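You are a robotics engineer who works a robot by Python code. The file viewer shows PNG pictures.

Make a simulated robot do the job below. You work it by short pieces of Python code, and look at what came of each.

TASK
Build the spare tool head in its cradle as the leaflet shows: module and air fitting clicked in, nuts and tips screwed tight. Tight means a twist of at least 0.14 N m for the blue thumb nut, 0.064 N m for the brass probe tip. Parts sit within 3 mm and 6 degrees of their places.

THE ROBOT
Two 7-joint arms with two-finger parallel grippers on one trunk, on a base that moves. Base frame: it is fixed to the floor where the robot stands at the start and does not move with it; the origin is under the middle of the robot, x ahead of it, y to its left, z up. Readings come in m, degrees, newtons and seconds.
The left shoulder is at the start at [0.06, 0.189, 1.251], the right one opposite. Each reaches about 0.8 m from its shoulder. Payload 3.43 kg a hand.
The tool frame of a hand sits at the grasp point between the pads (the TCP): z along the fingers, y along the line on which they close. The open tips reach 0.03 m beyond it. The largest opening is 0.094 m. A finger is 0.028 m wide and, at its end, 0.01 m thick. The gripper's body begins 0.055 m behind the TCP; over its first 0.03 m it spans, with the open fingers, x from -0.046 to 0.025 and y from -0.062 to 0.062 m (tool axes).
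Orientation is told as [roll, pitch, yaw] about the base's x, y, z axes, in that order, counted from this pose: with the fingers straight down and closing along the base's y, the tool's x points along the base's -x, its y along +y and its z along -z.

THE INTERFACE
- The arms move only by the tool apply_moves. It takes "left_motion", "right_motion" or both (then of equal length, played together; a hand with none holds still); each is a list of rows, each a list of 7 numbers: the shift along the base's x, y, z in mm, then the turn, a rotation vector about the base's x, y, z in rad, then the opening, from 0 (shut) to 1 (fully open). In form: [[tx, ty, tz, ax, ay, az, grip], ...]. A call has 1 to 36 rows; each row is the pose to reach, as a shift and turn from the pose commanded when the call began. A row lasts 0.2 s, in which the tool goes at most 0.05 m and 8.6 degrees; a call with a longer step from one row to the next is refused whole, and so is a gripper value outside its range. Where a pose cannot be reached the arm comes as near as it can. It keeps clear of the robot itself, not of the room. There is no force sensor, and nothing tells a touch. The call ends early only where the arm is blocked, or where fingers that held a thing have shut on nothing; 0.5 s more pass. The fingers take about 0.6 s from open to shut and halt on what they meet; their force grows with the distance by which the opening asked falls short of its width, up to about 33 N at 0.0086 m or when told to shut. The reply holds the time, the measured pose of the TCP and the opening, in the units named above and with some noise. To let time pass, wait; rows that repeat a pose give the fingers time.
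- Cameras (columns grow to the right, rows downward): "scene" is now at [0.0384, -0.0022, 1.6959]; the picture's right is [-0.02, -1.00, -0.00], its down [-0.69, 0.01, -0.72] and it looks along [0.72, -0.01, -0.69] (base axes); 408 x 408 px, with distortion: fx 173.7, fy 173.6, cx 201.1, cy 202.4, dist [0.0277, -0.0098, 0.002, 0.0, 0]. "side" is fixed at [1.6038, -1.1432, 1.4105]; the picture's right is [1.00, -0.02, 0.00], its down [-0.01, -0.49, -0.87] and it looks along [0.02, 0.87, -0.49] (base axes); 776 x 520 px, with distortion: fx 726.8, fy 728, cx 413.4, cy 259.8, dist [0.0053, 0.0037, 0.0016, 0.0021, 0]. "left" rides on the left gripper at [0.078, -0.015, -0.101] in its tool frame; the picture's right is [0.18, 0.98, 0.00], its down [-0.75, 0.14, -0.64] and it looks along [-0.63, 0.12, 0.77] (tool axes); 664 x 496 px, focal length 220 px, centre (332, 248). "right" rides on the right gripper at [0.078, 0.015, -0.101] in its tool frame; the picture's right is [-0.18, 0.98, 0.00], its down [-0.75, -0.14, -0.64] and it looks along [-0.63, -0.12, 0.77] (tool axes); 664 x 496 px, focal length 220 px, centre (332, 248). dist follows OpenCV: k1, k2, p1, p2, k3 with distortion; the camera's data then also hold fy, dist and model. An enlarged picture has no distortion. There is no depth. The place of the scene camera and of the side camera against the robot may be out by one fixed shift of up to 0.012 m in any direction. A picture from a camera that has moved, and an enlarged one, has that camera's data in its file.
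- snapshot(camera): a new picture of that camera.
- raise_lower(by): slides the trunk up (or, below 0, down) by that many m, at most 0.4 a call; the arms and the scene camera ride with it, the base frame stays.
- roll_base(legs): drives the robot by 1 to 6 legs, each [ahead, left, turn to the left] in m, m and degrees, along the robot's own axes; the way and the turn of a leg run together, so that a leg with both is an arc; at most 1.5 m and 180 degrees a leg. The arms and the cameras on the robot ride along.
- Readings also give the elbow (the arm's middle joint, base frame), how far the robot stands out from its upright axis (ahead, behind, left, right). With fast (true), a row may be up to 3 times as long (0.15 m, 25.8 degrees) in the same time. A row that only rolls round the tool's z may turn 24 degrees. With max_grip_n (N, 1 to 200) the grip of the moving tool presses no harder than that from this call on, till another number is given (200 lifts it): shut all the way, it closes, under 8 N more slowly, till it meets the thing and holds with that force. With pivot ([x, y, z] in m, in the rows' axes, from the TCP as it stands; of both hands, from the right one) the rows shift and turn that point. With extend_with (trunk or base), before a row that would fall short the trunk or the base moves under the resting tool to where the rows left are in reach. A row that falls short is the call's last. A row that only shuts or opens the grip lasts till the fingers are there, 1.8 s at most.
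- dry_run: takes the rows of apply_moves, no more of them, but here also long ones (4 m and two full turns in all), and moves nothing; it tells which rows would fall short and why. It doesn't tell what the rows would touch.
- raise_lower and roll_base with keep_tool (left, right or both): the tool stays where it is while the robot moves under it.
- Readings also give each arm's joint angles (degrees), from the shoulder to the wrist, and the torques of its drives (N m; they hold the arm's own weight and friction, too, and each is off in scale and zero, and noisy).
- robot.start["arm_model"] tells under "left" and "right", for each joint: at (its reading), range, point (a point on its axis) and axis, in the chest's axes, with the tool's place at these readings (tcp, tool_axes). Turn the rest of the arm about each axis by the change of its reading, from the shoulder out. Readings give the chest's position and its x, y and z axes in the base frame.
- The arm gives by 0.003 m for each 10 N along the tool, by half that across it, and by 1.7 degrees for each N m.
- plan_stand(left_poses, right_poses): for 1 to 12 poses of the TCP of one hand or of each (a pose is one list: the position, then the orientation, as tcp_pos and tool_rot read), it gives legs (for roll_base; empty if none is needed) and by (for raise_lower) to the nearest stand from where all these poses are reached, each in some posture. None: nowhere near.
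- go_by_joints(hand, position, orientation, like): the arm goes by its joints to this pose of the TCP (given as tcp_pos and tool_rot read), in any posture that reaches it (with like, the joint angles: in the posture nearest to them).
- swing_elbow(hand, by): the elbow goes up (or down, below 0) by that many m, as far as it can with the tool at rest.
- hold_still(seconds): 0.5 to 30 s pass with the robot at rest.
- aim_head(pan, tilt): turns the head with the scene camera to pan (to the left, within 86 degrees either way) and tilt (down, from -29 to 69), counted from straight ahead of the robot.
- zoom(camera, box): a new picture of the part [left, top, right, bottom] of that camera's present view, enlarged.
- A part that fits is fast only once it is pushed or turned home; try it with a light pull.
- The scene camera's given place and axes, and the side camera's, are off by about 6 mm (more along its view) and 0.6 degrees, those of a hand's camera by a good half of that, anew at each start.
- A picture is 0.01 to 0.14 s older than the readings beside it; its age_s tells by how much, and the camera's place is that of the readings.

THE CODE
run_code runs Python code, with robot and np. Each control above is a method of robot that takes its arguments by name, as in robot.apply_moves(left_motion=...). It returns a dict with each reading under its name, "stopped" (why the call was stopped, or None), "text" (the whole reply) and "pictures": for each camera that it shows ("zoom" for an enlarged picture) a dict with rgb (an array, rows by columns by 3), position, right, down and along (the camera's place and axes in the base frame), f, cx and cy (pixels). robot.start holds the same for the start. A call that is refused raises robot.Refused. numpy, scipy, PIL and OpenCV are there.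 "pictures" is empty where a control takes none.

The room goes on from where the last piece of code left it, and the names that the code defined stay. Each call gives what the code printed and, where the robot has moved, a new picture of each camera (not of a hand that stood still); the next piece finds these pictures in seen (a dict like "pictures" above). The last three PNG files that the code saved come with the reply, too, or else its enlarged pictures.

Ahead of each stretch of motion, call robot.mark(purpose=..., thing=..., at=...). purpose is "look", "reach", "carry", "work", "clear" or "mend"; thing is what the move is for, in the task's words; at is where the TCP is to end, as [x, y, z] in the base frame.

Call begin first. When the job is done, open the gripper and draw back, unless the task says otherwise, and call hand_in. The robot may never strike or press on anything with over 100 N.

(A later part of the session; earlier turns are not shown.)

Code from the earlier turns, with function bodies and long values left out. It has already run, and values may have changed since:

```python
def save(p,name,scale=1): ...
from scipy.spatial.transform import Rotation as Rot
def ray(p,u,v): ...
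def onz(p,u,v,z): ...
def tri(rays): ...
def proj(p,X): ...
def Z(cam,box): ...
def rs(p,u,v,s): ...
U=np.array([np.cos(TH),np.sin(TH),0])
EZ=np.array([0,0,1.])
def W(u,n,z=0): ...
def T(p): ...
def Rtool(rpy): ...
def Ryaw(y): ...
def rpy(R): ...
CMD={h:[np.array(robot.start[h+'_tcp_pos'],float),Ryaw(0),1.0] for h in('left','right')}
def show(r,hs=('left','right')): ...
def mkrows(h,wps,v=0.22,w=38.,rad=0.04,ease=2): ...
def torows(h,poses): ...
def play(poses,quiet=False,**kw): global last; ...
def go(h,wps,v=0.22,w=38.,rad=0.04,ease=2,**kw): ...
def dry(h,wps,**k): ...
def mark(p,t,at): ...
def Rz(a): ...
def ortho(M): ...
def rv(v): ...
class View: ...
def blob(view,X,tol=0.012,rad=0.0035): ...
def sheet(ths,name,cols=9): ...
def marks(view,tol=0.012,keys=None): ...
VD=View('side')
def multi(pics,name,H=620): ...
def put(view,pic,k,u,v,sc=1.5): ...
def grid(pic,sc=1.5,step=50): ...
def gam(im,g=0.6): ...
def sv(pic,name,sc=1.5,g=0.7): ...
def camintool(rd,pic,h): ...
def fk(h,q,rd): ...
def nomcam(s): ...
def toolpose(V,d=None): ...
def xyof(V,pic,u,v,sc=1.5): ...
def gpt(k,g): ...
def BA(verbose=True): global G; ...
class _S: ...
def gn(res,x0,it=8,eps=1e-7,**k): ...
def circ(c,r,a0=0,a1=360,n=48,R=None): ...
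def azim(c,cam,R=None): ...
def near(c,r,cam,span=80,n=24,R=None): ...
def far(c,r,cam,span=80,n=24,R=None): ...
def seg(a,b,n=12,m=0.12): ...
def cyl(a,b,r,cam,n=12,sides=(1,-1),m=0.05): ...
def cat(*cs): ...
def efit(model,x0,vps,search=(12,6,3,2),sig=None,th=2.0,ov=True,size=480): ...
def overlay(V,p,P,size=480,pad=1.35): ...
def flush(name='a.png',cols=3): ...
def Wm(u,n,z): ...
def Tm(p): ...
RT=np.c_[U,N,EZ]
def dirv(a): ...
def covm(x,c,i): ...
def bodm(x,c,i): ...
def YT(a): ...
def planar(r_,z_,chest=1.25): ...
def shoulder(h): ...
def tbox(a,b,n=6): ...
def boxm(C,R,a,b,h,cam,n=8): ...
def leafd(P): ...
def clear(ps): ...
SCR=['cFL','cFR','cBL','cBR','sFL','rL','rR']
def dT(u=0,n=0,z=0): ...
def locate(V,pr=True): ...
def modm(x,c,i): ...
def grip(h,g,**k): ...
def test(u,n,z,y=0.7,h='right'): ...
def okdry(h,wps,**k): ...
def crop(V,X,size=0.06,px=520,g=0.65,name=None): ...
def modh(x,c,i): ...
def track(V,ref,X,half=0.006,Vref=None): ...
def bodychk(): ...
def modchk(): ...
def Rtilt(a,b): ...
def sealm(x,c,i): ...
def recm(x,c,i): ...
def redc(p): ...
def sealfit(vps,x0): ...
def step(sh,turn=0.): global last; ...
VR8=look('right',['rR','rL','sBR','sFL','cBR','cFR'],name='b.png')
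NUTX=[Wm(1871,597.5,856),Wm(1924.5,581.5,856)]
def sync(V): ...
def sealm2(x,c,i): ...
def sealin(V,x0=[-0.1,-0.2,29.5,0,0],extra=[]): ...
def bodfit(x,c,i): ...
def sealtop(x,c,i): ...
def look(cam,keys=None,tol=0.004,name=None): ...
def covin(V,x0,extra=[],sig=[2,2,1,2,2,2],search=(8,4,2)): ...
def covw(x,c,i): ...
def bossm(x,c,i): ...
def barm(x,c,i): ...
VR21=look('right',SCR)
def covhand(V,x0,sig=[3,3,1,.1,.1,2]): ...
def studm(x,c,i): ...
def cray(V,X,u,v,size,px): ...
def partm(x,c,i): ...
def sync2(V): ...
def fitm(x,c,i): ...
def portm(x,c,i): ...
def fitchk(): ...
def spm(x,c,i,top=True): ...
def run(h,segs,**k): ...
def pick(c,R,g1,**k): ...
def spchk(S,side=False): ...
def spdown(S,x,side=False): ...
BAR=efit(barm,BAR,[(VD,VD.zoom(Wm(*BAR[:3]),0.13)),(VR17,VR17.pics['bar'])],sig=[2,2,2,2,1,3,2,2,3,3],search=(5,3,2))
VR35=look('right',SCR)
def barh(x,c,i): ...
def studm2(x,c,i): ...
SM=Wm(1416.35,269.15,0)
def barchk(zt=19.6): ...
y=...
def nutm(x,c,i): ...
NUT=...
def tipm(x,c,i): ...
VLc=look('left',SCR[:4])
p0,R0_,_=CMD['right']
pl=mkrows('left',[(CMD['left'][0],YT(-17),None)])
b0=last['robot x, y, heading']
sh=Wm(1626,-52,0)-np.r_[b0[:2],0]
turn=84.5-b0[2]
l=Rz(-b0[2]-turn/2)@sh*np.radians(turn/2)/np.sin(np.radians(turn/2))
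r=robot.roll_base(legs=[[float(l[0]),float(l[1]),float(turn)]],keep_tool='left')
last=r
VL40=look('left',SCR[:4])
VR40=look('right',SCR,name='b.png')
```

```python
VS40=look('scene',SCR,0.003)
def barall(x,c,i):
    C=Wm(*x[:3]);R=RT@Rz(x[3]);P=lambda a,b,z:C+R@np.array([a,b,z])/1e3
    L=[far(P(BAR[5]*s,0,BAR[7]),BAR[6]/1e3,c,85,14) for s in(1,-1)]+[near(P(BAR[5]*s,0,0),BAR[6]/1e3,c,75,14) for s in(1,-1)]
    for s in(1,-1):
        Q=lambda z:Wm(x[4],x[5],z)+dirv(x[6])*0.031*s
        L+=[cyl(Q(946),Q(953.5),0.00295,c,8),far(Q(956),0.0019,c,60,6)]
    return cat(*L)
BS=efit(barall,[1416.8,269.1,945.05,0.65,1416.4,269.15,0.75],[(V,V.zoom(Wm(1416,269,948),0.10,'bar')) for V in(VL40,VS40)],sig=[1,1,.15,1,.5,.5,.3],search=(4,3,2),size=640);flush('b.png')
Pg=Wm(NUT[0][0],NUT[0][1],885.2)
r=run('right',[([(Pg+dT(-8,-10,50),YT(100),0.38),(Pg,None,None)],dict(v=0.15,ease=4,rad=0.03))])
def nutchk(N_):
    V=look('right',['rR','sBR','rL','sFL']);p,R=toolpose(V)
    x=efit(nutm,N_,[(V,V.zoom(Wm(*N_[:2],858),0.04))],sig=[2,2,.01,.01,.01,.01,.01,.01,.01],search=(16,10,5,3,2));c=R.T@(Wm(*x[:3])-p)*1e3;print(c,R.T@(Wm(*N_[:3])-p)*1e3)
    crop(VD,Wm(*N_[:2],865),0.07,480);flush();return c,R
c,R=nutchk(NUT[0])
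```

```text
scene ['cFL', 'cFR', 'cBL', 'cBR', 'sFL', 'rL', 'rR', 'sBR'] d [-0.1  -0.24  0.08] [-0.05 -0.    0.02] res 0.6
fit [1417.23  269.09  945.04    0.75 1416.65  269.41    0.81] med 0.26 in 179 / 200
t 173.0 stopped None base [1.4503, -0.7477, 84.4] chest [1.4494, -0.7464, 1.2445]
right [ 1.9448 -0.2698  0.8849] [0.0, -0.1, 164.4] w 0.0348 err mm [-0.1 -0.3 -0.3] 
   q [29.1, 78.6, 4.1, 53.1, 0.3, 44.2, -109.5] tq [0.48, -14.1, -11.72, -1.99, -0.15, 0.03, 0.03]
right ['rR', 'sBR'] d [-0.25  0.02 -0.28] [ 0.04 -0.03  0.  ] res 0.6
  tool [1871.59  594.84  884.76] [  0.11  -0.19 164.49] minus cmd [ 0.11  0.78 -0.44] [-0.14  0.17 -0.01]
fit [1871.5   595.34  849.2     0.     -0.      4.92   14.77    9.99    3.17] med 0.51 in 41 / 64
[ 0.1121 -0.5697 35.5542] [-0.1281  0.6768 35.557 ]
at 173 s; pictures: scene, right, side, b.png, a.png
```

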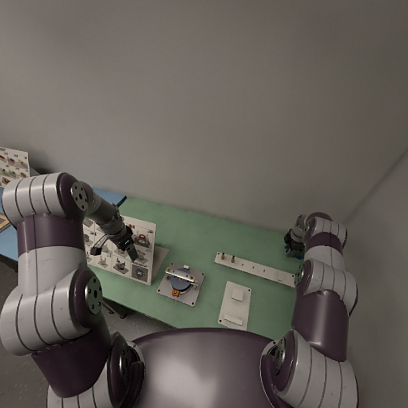

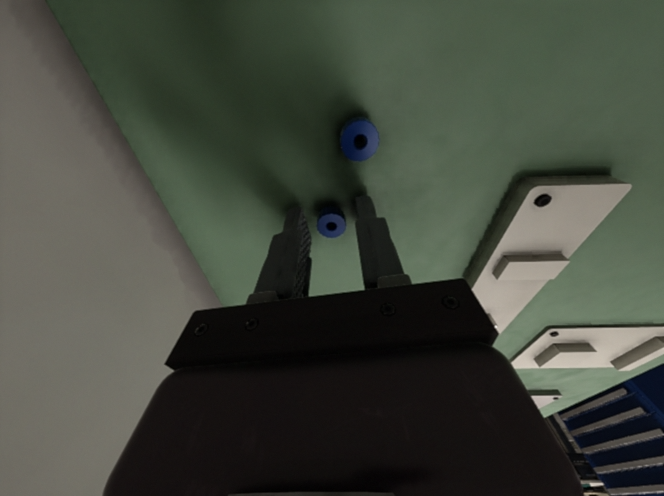

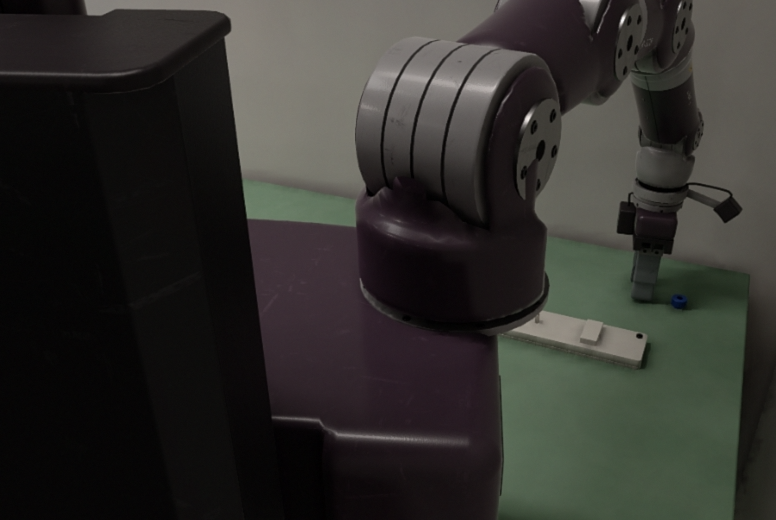

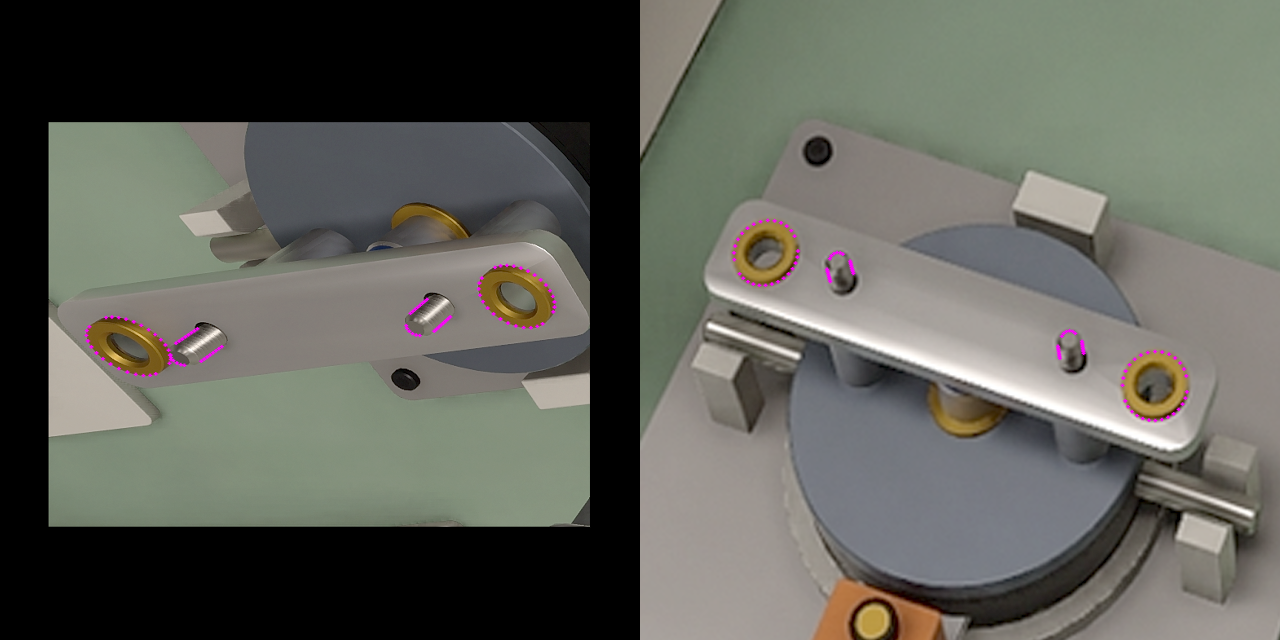

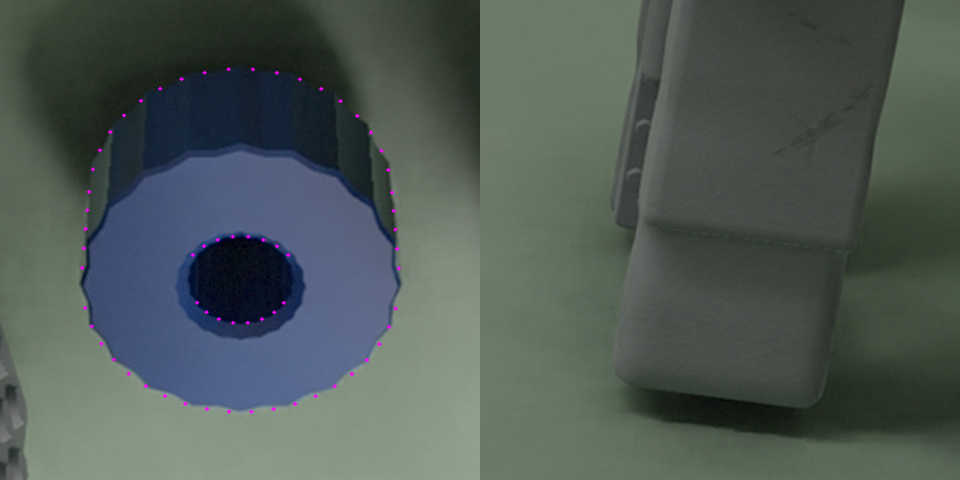

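```python
VR41=look('right',['rR','sBR']);p,R=toolpose(VR41)
NUT=[efit(nutm,[NUT[i][0],NUT[i][1]+1.3,849.2,0,0,4,14,10,3.2],[(VD,VD.pics['nut%d'%i]),(VR41,VR41.zoom(Wm(*NUT[i][:2],858),0.04))],sig=[3,3,.01,.01,.01,1,1,.2,.2],search=(10,6,3,2)) for i in(0,1)];flush('b.png',4)
c=R.T@(Wm(*NUT[0][:3])-p)*1e3;print(c)
STL=Wm(BS[4],BS[5],956)-dirv(BS[6])*0.031;STR=Wm(BS[4],BS[5],956)+dirv(BS[6])*0.031
STL=(STL+Wm(1385.4,268.75,956))/2;STR=(STR+Wm(1447.3,269.55,956))/2;print(Tm(STL),Tm(STR))
def spin(P,y0,y1,g,P1=None,stp=23.5):
    n=int(np.ceil(abs(y1-y0)/stp));P1=P if P1 is None else P1
    return [(P+(P1-P)*i/n,YT(y0+(y1-y0)*i/n),g) for i in range(1,n+1)]
for S,z in((STL,980),(STL-U*0.0214,1000),(STR+U*0.0214,1000)):
    P=S*[1,1,0]+EZ*z/1e3
    ps=[(Wm(1750,480,1000),YT(120),0.3),(Wm(1550,350,1020),YT(160),0.3),(P,YT(190),0.3)]+spin(P,190,-70,0.3)
    print(robot.dry_run(right_motion=torows('right',ps))['text'][:200],clear(ps)[2:])
```

```text
right ['rR', 'sBR'] d [-0.25  0.02 -0.28] [ 0.04 -0.03  0.  ] res 0.6
  tool [1871.58  594.84  884.75] [  0.11  -0.19 164.49] minus cmd [ 0.1   0.77 -0.45] [-0.14  0.17 -0.01]
fit [1871.1   595.31  849.2     0.      0.      4.03   13.98    9.93    3.3 ] med 0.44 in 100 / 128
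fit [1924.26  579.43  849.2    -0.      0.      4.12   13.98   10.02    3.34] med 0.5 in 95 / 128
[-0.2757 -0.6117 35.5537]
[1385.53  268.86  956.  ] [1447.48  269.7   956.  ]
every row is in reach [39, 39, 43, 36, 43, 66, 73, 52, 36, 40, 40, 46, 57]
every row is in reach [19, 21, 22, 32, 24, 45, 64, 43, 23, 21, 19, 30, 37]
every row is in reach [122, 122, 122, 116, 127, 149, 139, 121, 117, 124, 124, 128, 101]
at 173 s; pictures: scene, side, b.png
```

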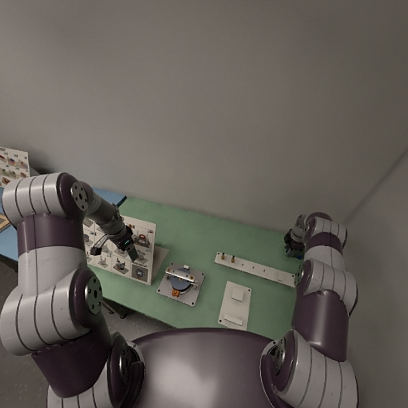

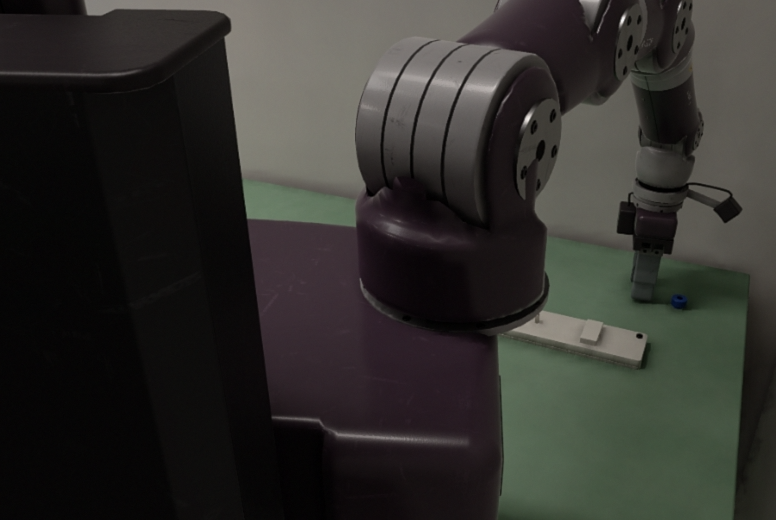

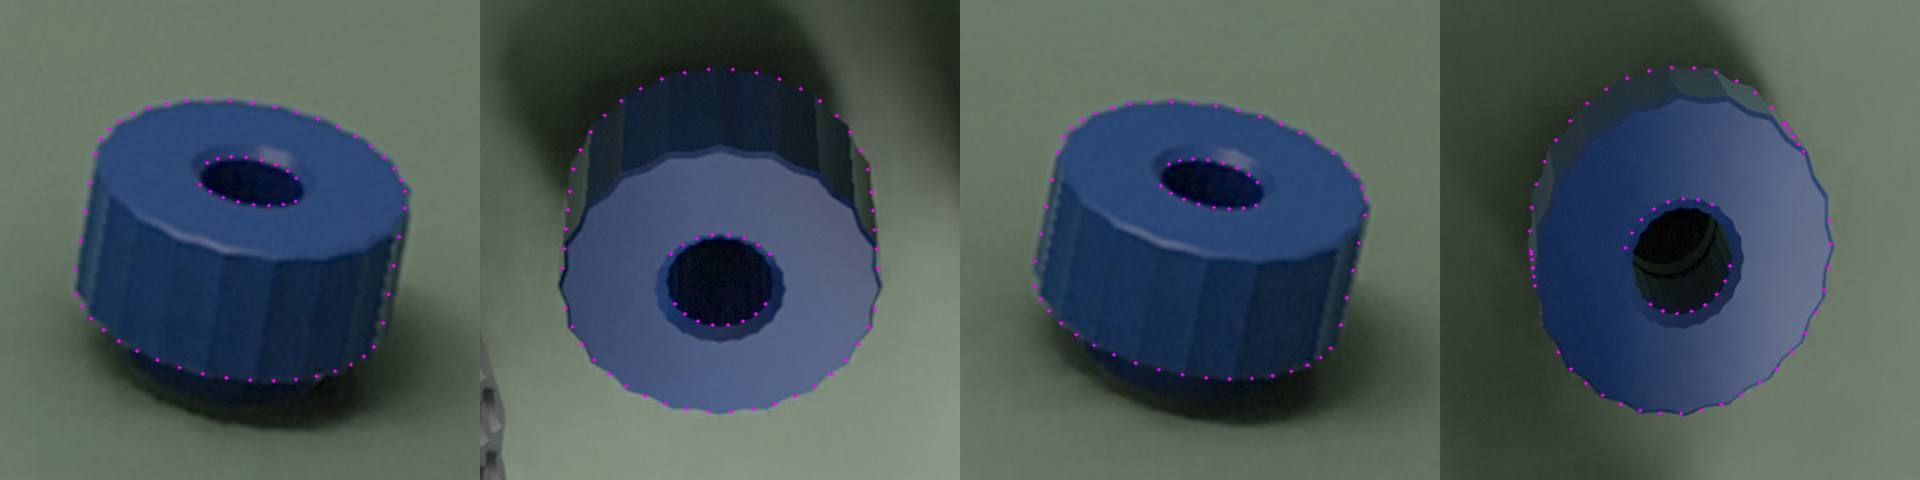

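```python
pick(c,R,0.28,max_grip_n=15)
assert 0.017<last['right_grip_width']<0.0215
def nutin(V,x0=[0,0,35.55],extra=[],sig=[1,.3,.3,1,1],search=(12,6,3,2),ov=True):
    p,R=toolpose(V);F=p+R@np.array(x0[:3])/1e3;zz=T(-R[:,2])
    x=efit(nutm,[*Tm(F),*np.degrees([-zz[1],zz[0]]),4.05,14,9.97,3.32],[(V_,V_.zoom(F+EZ*0.008,0.04)) for V_ in [V]+extra],sig=[sig[0],sig[0],sig[2],sig[3],sig[4],.01,.01,.01,.01],search=search,ov=ov)
    c=R.T@(Wm(*x[:3])-p)*1e3;print('nut in tool',c);return x,c
V=look('right',['rR','sBR']);x,NI=nutin(V)
p0=CMD['right'][0];OFF=dT(0,0.3,-0.3)
Ph=STL+EZ*0.039-OFF
mark('carry','blue thumb nut',Ph-dT(0,0,8))
r=run('right',[([(p0+dT(-3,-6,60),None,None),(Wm(1640,400,1010),YT(140),None),(Ph+dT(0,0,26),YT(180),None),(Ph,None,None)],dict(v=0.17,ease=4,rad=0.025))])
VL42=look('left',SCR[:4]);VR42=look('right',SCR[:5])
x,NI=nutin(VR42,NI);print('to stud',Tm(STL-Wm(*x[:3])));crop(VL42,STL,0.05,480);crop(VR42,STL,0.06,480);flush('a.png',2)
```

```text
t 174.5 stopped None base [1.4503, -0.7477, 84.4] chest [1.4493, -0.7466, 1.2445]
right [ 1.9449 -0.2695  0.8851] [-0.2, -0.4, 164.4] w 0.019 err mm [ 0.  -0.5 -0.1] 
   q [29.1, 78.6, 4.2, 53.1, 0.6, 44.1, -109.8] tq [1.1, -14.13, -11.54, -1.87, -0.06, -0.01, -0.01]
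right ['rR', 'sBR'] d [-0.58 -0.44  0.7 ] [-0.02 -0.   -0.09] res 0.9
  tool [1871.25  594.76  884.63] [ -0.06  -0.38 164.51] minus cmd [ 0.05  0.25 -0.57] [-0.    0.38  0.01]
fit [1870.7   594.91  848.91    1.13   -1.26    4.05   14.      9.97    3.32] med 0.62 in 38 / 64
nut in tool [-0.2836 -0.2019 35.7188]
t 180.3 stopped None base [1.4503, -0.7477, 84.4] chest [1.4486, -0.7458, 1.245]
right [ 1.368  -0.3556  0.9959] [-0.1, -0.1, -115.6] w 0.0189 err mm [ 1.8 -1.5  0.6] 
   q [-43.7, 43.9, 16.3, 85.8, 0.1, 33.9, -116.5] tq [0.61, -11.7, -11.02, -1.83, -0.18, 0.12, 0.03]
left ['cFL', 'cFR'] d [-0.16  0.21 -0.13] [0.02 0.03 0.01] res 0.2
  tool [1197.07  249.12 1055.97] [ 0.09  0.09 47.21] minus cmd [-0.7  -0.03 -0.55] [-0.06 -0.1   0.03]
right ['cBL', 'cBR', 'sFL'] d [ 0.11  0.54 -0.36] [ 0.02 -0.03  0.07] res 1.0
  tool [1386.96  268.41  995.88] [   0.03    0.04 -115.62] minus cmd [ 1.43 -0.15  0.58] [ 0.04 -0.03 -0.12]
fit [1386.85  267.91  959.81    1.75   -0.25    4.05   14.      9.97    3.32] med 0.63 in 42 / 64
nut in tool [-0.5225 -0.1301 36.0765]
to stud [-1.32  0.95 -3.81]
at 180 s; pictures: scene, right, side, a.png
```

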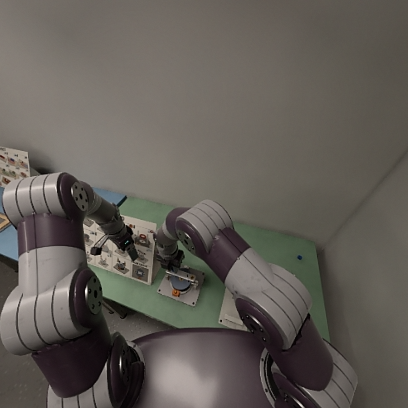

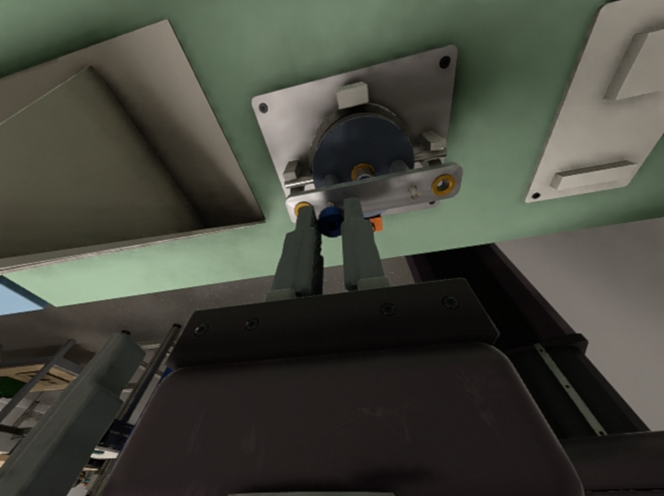

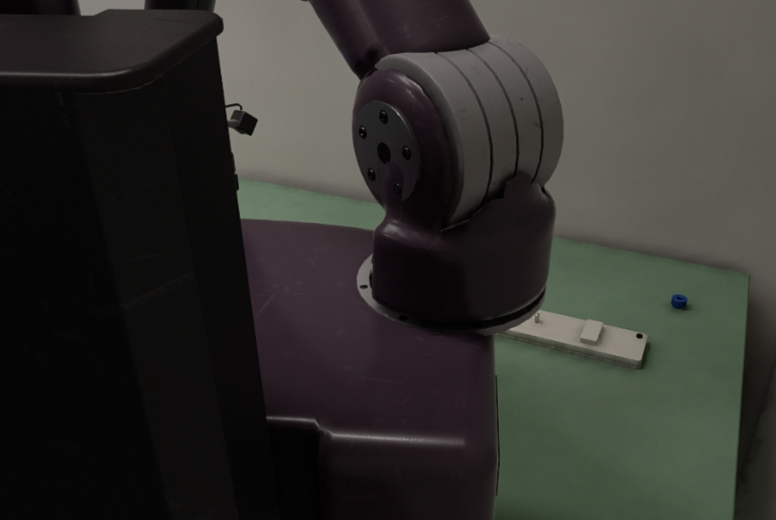

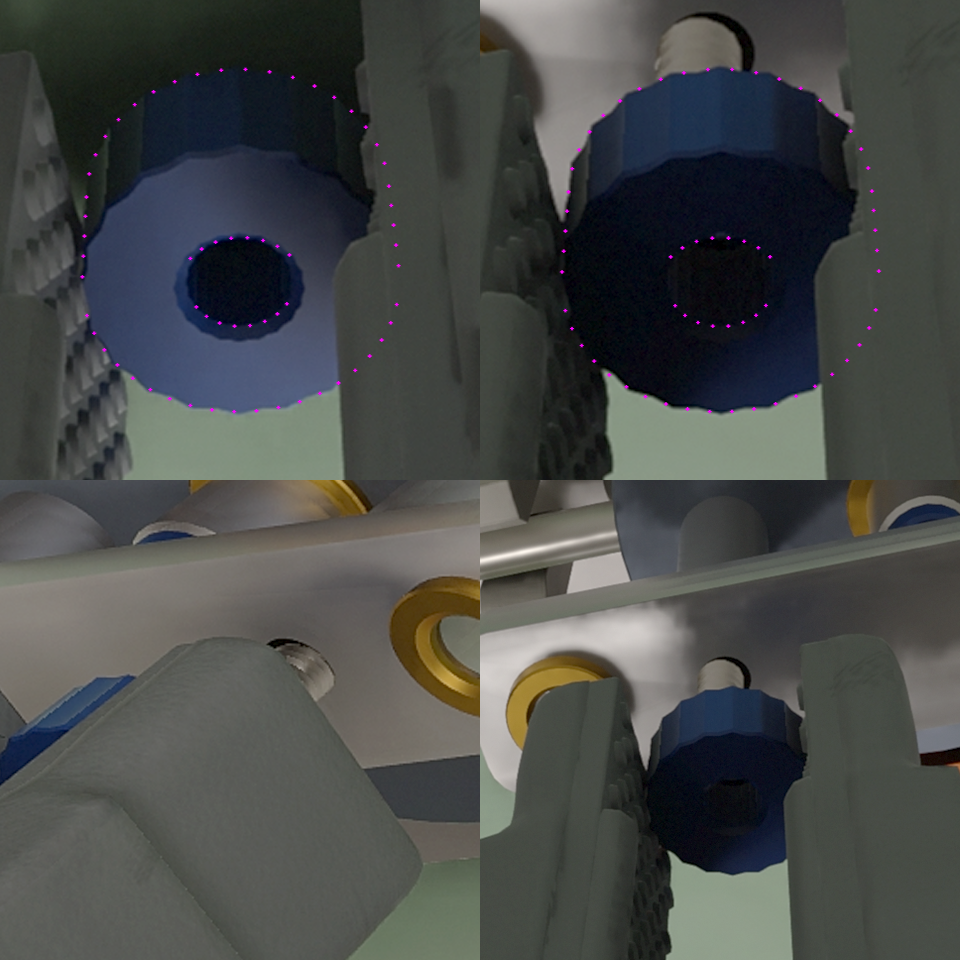

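```python
print(last['text'])
print(Tm(CMD['right'][0]), CMD['right'][2])
```

```text
time_s: 180.3
left_tcp_pos: [1.187, -0.2908, 1.0573]
left_tool_rot: [0.2, 0.0, 47.2]
left_grip_width: 0.0826
left_joint angles: [17.4, 27.1, 18.3, 102.1, -0.1, 32.2, -54.5]
left_joint torques: [0.16, -13.41, -9.14, -1.8, 0.0, 0.09, -0.01]
left_elbow: [1.2262, -0.464, 1.4722]
right_tcp_pos: [1.368, -0.3556, 0.9959]
right_tool_rot: [-0.1, -0.1, -115.6]
right_grip_width: 0.0189
right_joint angles: [-43.7, 43.9, 16.3, 85.8, 0.1, 33.9, -116.5]
right_joint torques: [0.61, -11.7, -11.02, -1.83, -0.18, 0.12, 0.03]
right_elbow: [1.4793, -0.4978, 1.409]
right joints allow a turn about the tool's z of: [290.0, -50.0]
trunk travel left (down, up): [-0.817, 0.173]
robot x, y, heading: [1.4503, -0.7477, 84.4]
stands out: [0.48, 0.258, 0.361, 0.28]
chest position: [1.4486, -0.7458, 1.245]
chest axes: [[0.099, 0.9951, -0.0017], [-0.9951, 0.0989, -0.0013], [-0.0011, 0.0018, 1.0]]
head pan, tilt: [-1.1, 43.5]
[1385.53  268.56  995.3 ] 0.0
at 180 s; pictures: none, as the robot has not moved
```

```python
VL=look('left',SCR[:4]);VR=look('right',SCR[:4])
print(Tm(toolpose(VR)[0]))
x,c=nutin(VR,extra=[VL])
crop(VL,STL,0.05,480);crop(VR,STL,0.05,480);flush('a.png',2)
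print(Tm(STL))
```

```text
left ['cFL', 'cFR'] d [-0.16  0.21 -0.13] [0.02 0.03 0.01] res 0.2
  tool [1197.07  249.12 1055.97] [ 0.09  0.09 47.21] minus cmd [-0.7  -0.03 -0.55] [-0.06 -0.1   0.03]
right ['cBL', 'cBR'] d [ 0.19  0.47 -0.48] [ 0.04 -0.01  0.06] res 0.8
  tool [1386.99  268.37  995.75] [   0.01    0.05 -115.63] minus cmd [ 1.46 -0.19  0.45] [ 0.05 -0.01 -0.13]
[1386.99  268.37  995.75]
fit [1387.01  268.54  960.76    1.66    0.3     4.05   14.      9.96    3.32] med 0.69 in 44 / 128
nut in tool [ 0.1288  0.0158 34.9899]
[1385.53  268.86  956.  ]
at 180 s; pictures: a.png
```

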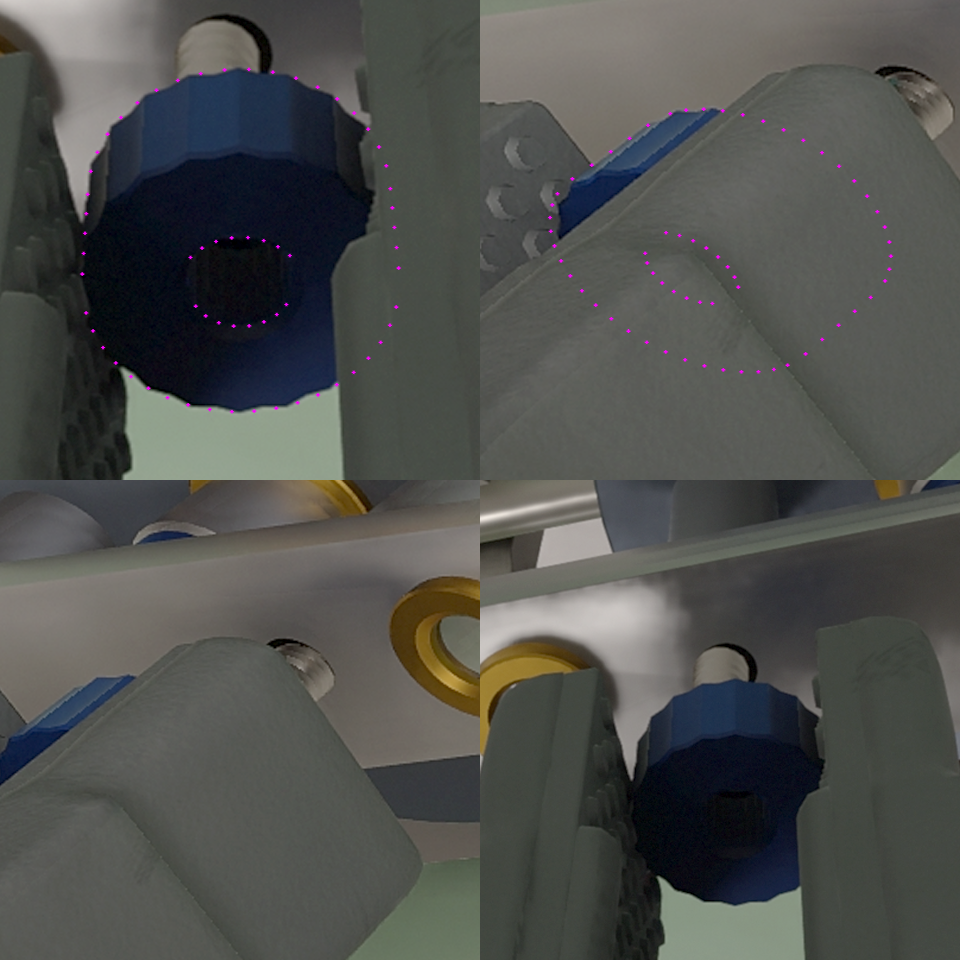

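```python
p0=CMD['right'][0].copy()
P1=p0+dT(-1.2,0.55,-1.5);P2=p0+dT(-1.1,0.5,-6.0)
mark('carry','blue thumb nut onto left stud',P2)
r=play({'right':[(P1,YT(180),0),((P1+P2)/2,YT(180),0),(P2,YT(180),0)]},max_grip_n=15)
VL=look('left',SCR[:4]);VR=look('right',SCR[:4])
x,c=nutin(VR)
crop(VL,STL,0.05,480);crop(VR,STL,0.05,480);flush('a.png',3)
```

```text
t 181.2 stopped None base [1.4503, -0.7477, 84.4] chest [1.4486, -0.7458, 1.245]
right [ 1.3673 -0.3544  0.9903] [-0.1, -0.1, -115.6] w 0.0189 err mm [ 1.9 -1.2  1. ] 
   q [-43.7, 45.0, 16.4, 85.0, 0.1, 33.5, -116.5] tq [0.47, -11.82, -10.61, -1.43, -0.11, -0.03, 0.01]
left ['cFL', 'cFR'] d [-0.1   0.21 -0.12] [0.02 0.03 0.02] res 0.2
  tool [1197.12  249.12 1055.98] [ 0.09  0.09 47.21] minus cmd [-0.64 -0.03 -0.54] [-0.06 -0.1   0.03]
right ['cBL', 'cBR'] d [ 0.12  1.41 -0.18] [ 0.11 -0.01 -0.01] res 0.5
  tool [1385.73  268.68  988.9 ] [   0.08    0.15 -115.58] minus cmd [ 1.3  -0.38 -0.4 ] [ 0.15 -0.08 -0.08]
fit [1385.73  268.46  953.1     1.97   -0.59    4.05   14.      9.97    3.32] med 0.69 in 40 / 64
nut in tool [-0.3159 -0.0479 35.7958]
at 181 s; pictures: scene, right, side, a.png
```

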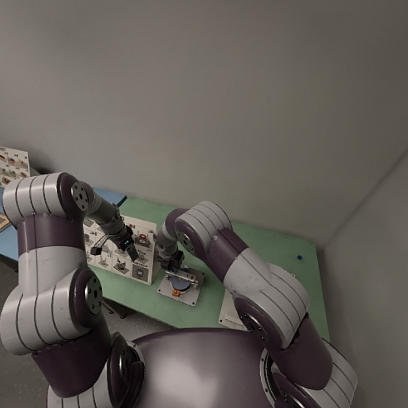

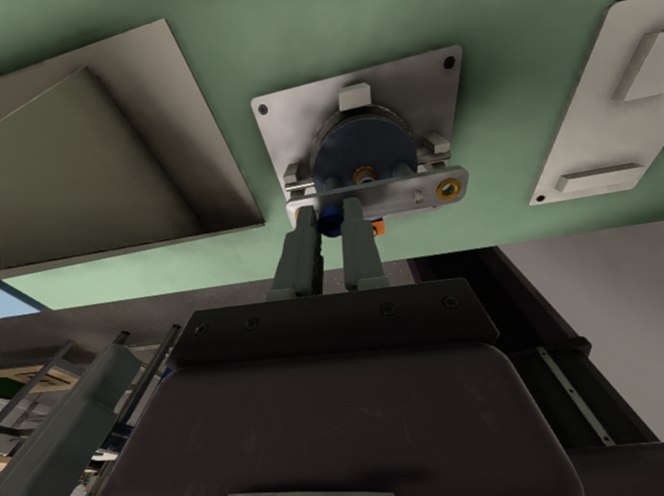

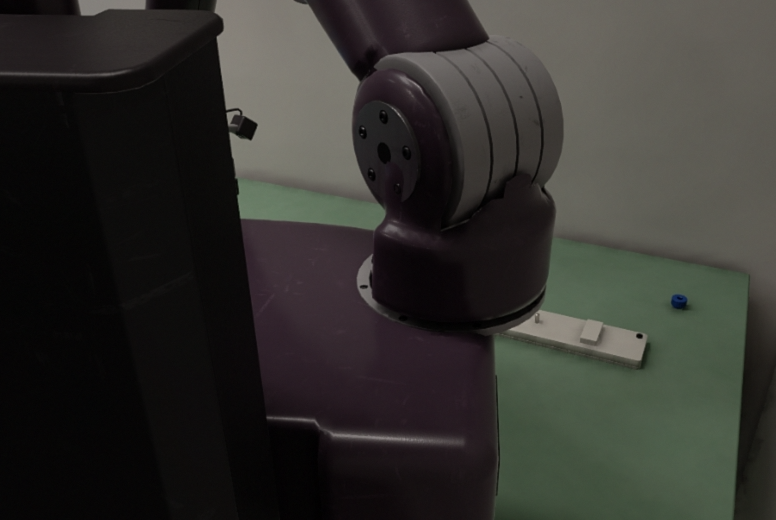

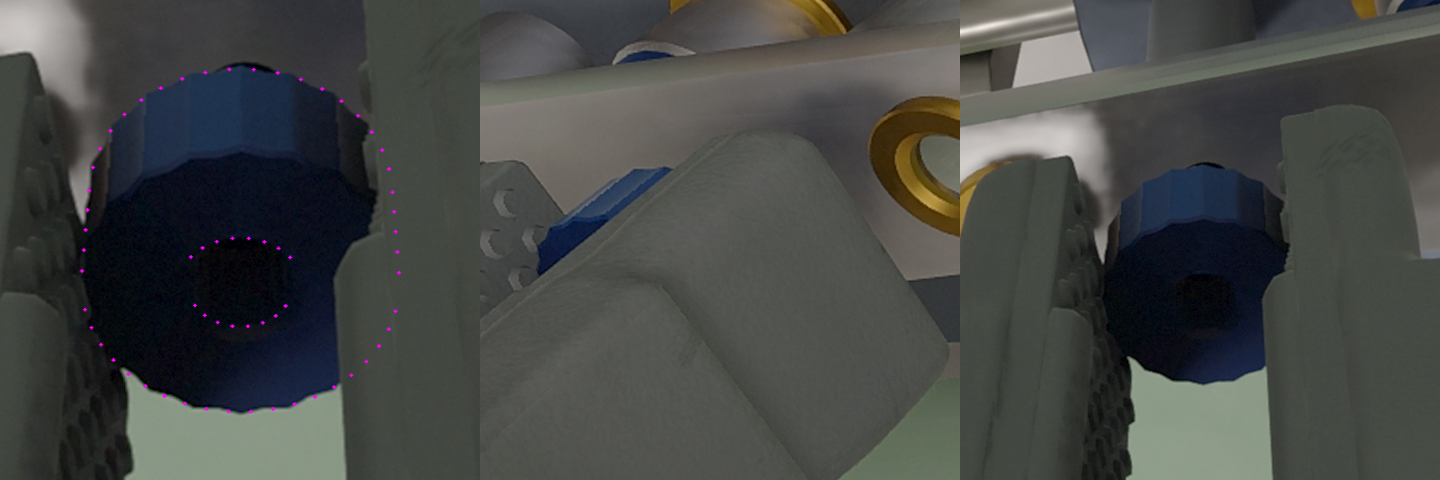

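```python
p0=CMD['right'][0].copy()
P2=p0+dT(-0.1,0.1,-2.8)
mark('carry','blue thumb nut onto left stud',P2)
r=play({'right':[(P2,YT(180),0)]})
VR=look('right',SCR[:4])
x,c=nutin(VR)
crop(VR,STL,0.05,480);flush('a.png',3)
```

```text
t 181.9 stopped None base [1.4503, -0.7477, 84.4] chest [1.4485, -0.7458, 1.245]
right [ 1.3674 -0.3535  0.9851] [-0.1, -0.1, -115.6] w 0.0189 err mm [ 2.  -0.5 -1.4] 
   q [-43.7, 45.4, 16.6, 84.8, 0.1, 33.1, -116.5] tq [0.48, -11.76, -10.78, -1.71, -0.12, -0.07, 0.01]
right ['cBL', 'cBR'] d [ 0.6   0.33 -0.04] [ 0.03 -0.05  0.05] res 0.5
  tool [1385.69  268.96  985.58] [   0.09    0.04 -115.6 ] minus cmd [ 1.36 -0.2  -0.92] [ 0.04 -0.09 -0.1 ]
fit [1385.64  268.6   949.7     1.74   -0.32    4.05   14.      9.97    3.32] med 0.5 in 40 / 64
nut in tool [-0.3811 -0.1124 35.885 ]
at 182 s; pictures: scene, right, side, a.png
```

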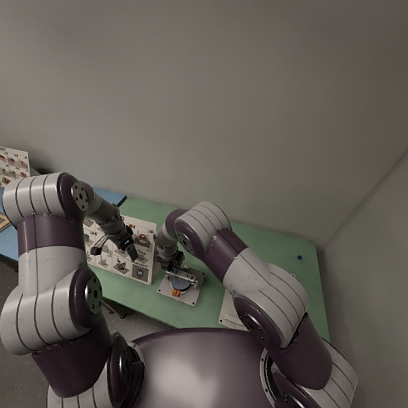

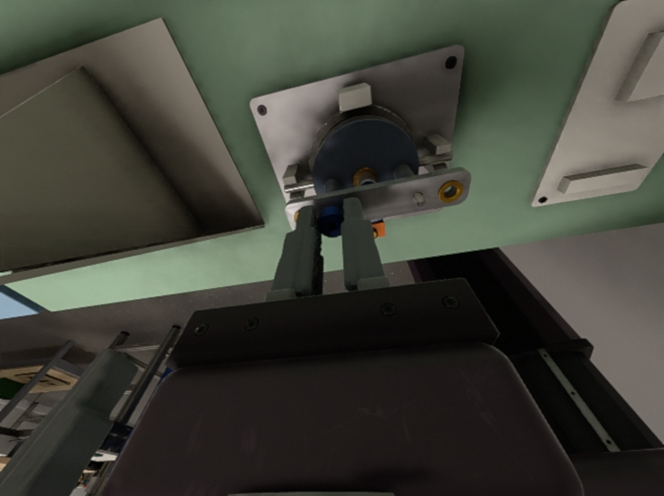

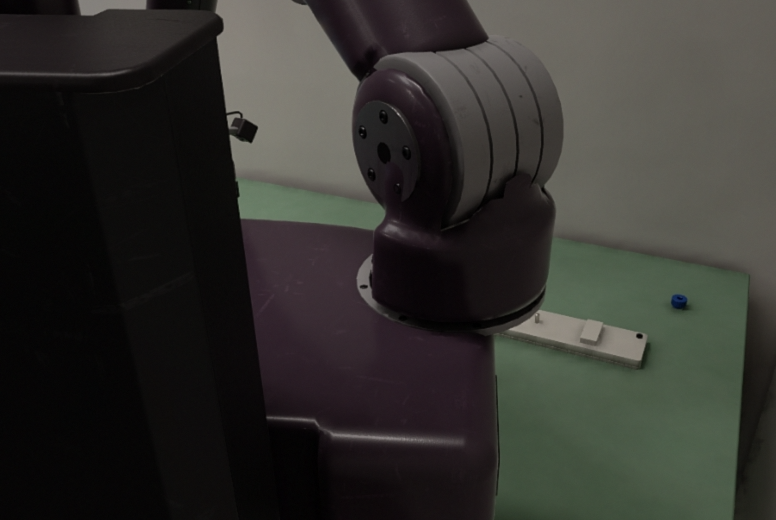

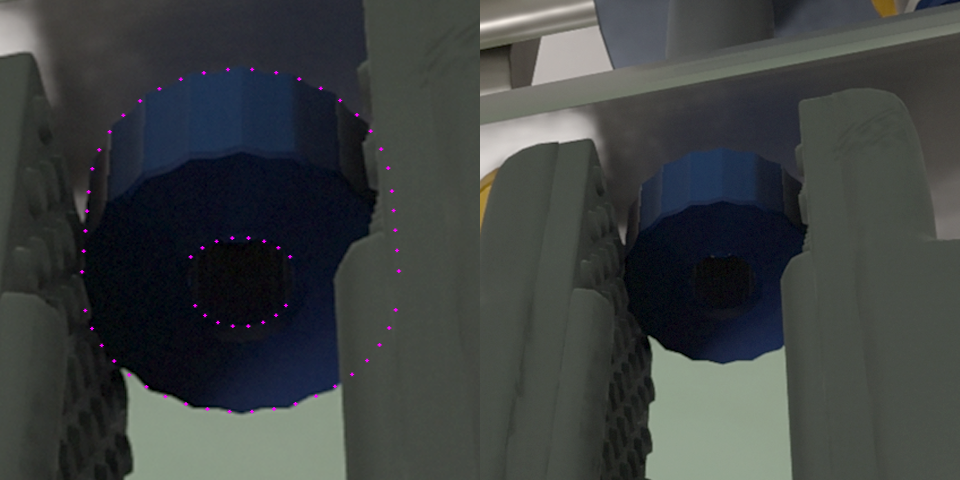

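```python
p0=CMD['right'][0].copy()
P2=p0+dT(0,0,-3.6)
mark('carry','blue thumb nut onto left stud',P2)
r=play({'right':[(P2,YT(180),0)]})
VR=look('right',SCR[:4])
x,c=nutin(VR)
VL=look('left',SCR[:4]);crop(VL,STL,0.05,480)
crop(VR,STL,0.05,480);flush('a.png',3)
```

```text
t 182.4 stopped None base [1.4503, -0.7477, 84.4] chest [1.4489, -0.7478, 1.2441]
right [ 1.3661 -0.3542  0.9846] [-0.2, 0.0, -115.6] w 0.0189 err mm [ 0.7 -1.2  1.7] 
   q [-43.7, 45.7, 16.6, 84.6, 0.1, 32.9, -116.5] tq [0.6, -9.73, -8.86, -1.06, -0.12, -0.01, 0.02]
right ['cBL', 'cBR'] d [ 0.21  0.23 -0.83] [ 0.02 -0.01 -0.05] res 0.7
  tool [1385.5   268.74  984.18] [  -0.02    0.14 -115.57] minus cmd [ 1.17 -0.42  1.28] [ 0.14  0.02 -0.07]
fit [1385.3   268.44  948.38    1.41    0.22    4.05   14.      9.97    3.32] med 0.44 in 47 / 64
nut in tool [-0.387  -0.1949 35.8036]
left ['cFL', 'cFR'] d [-0.19  0.22 -0.11] [0.02 0.03 0.01] res 0.1
  tool [1197.39  248.81 1056.22] [ 0.12  0.07 47.21] minus cmd [-0.37 -0.34 -0.3 ] [-0.04 -0.08  0.03]
at 182 s; pictures: scene, side, a.png
```

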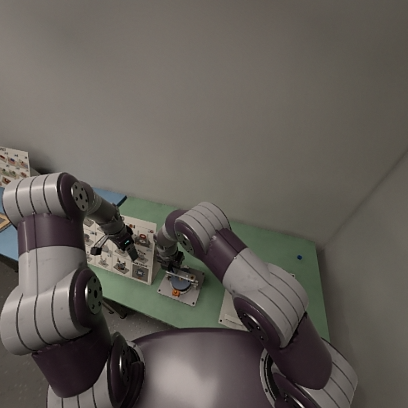

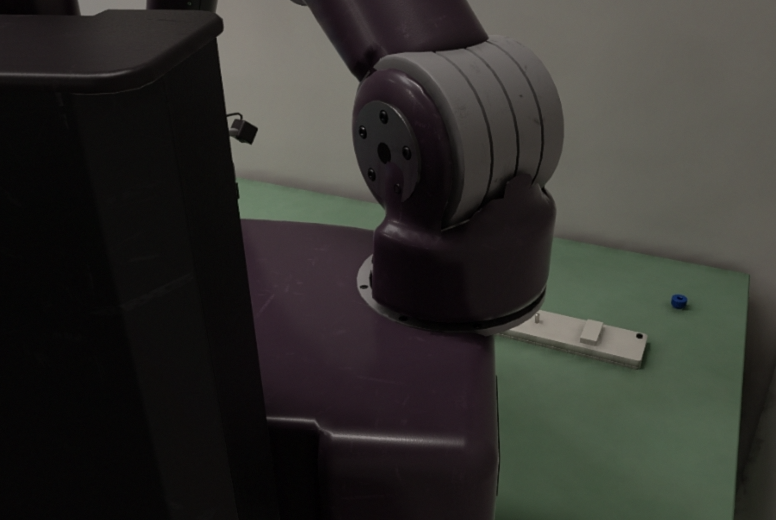

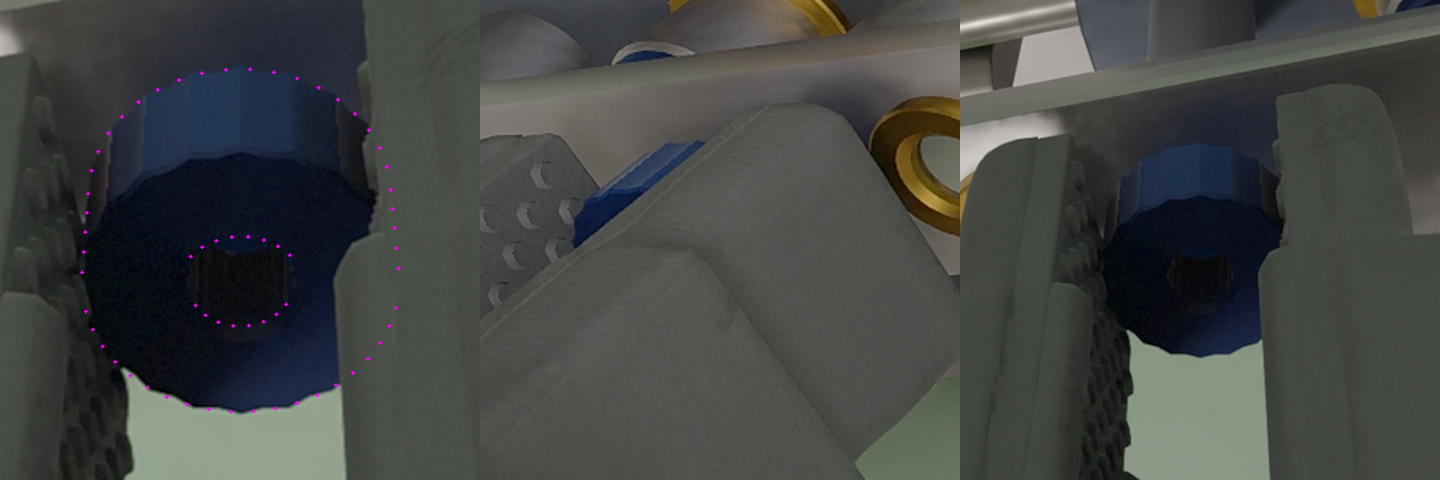

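```python
p0=CMD['right'][0].copy()
mark('work','screw blue thumb nut on left stud',p0)
ps=spin(p0,180,-45,0.0,stp=22.6)
print(clear(ps))
r=run('right',[ps],max_grip_n=15)
VR=look('right',SCR[:4])
x,c=nutin(VR)
VL=look('left',SCR[:4]);crop(VL,STL,0.05,480)
crop(VR,STL,0.05,480);flush('a.png',3)
```

```text
[39, 42, 36, 55, 80, 57, 38, 39, 39, 45]
Traceback (most recent call last):
  File "code103", line 6, in <module>
    r=run('right',[ps],max_grip_n=15)
  File "code85", line 13, in run
    d=robot.dry_run(**{h+'_motion':torows(h,q)})['text'];assert 'every row' in d,d+str([Tm(p[0]) for p in q])
                                                                ^^^^^^^^^^^^^^^^
AssertionError: right hand would fall short: row 8, 9, 10 (row 8: joint 7 at its end (1 is at the shoulder); short by 0.002 m and 122.0 degrees; another posture of the arm reaches the last pose; with extend_with the robot looks for a place from which the rows are in reach)[array([1384.33,  269.16,  982.9 ]), array([1384.33,  269.16,  982.9 ]), array([1384.33,  269.16,  982.9 ]), array([1384.33,  269.16,  982.9 ]), array([1384.33,  269.16,  982.9 ]), array([1384.33,  269.16,  982.9 ]), array([1384.33,  269.16,  982.9 ]), array([1384.33,  269.16,  982.9 ]), array([1384.33,  269.16,  982.9 ]), array([1384.33,  269.16,  982.9 ])]
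at 182 s; pictures: scene, side
```

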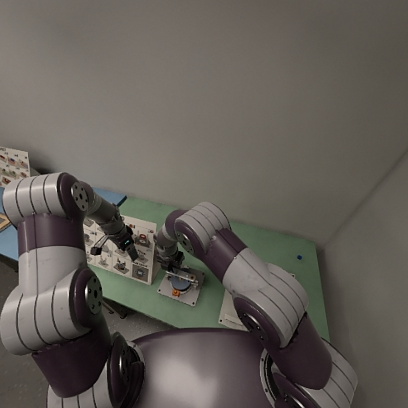

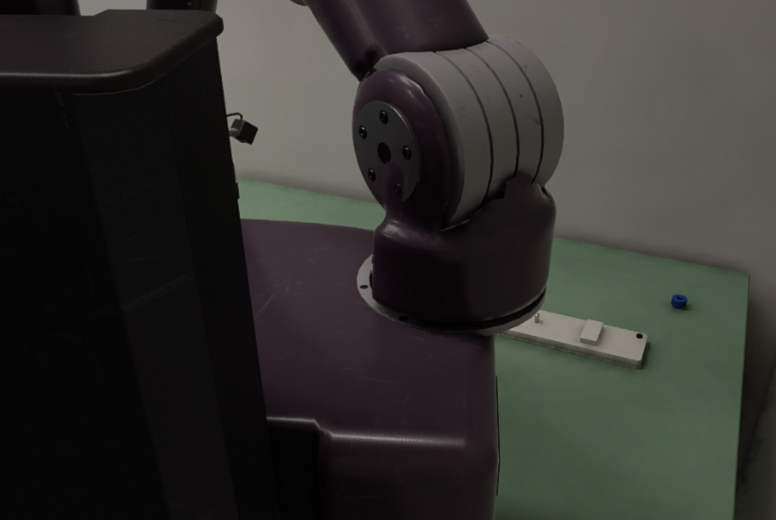

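```python
def torows(h,poses):
    p0,R0_,g0=CMD[h];out=[];pv=np.zeros(3)
    for p,R,g in poses:
        v=Rot.from_matrix(R@R0_.T).as_rotvec();a=np.linalg.norm(v)
        if a>1e-6:
            v=min([v/a*(a+2*np.pi*k) for k in (-1,0,1)],key=lambda w:np.linalg.norm(w-pv))
        pv=v
        out.append([*map(float,(p-p0)*1e3),*map(float,v),float(np.clip(g,0,1))])
    return out
print(np.round(torows('right',ps),3)[-4:])
r=run('right',[ps],max_grip_n=15)
VR=look('right',SCR[:4])
x,c=nutin(VR)
VL=look('left',SCR[:4]);crop(VL,STL,0.05,480)
crop(VR,STL,0.05,480);flush('a.png',3)
```

```text
[[ 0.     0.     0.    -0.    -0.    -2.749  0.   ]
 [ 0.     0.     0.    -0.    -0.    -3.142  0.   ]
 [ 0.     0.     0.    -0.    -0.    -3.534  0.   ]
 [ 0.     0.     0.    -0.    -0.    -3.927  0.   ]]
t 184.8 stopped None base [1.4503, -0.7477, 84.4] chest [1.4481, -0.7472, 1.247]
right [ 1.3646 -0.3536  0.9845] [-0.2, -0.3, 19.4] w 0.0189 err mm [-0.8 -0.6  1.6] 
   q [-43.9, 47.4, 14.5, 85.4, -0.5, 32.8, 109.2] tq [1.44, -11.75, -10.44, -1.6, -0.44, -0.49, 0.02]
right ['cFL', 'cFR', 'cBL', 'cBR'] d [-0.4   0.06 -0.46] [-0.01  0.01  0.08] res 0.8
  tool [1385.23  269.36  983.2 ] [-0.07 -0.25 19.37] minus cmd [0.9 0.2 0.3] [ 0.13 -0.22 -0.13]
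fit [1385.93  269.36  947.63   -0.84   -1.03    4.05   14.      9.97    3.32] med 0.52 in 35 / 64
nut in tool [-0.3425 -0.4527 35.5654]
left ['cFL', 'cFR'] d [-0.13  0.19 -0.12] [0.02 0.03 0.01] res 0.2
  tool [1197.22  248.86 1056.11] [ 0.1   0.07 47.21] minus cmd [-0.55 -0.29 -0.41] [-0.04 -0.09  0.03]
at 185 s; pictures: scene, right, side, a.png
```

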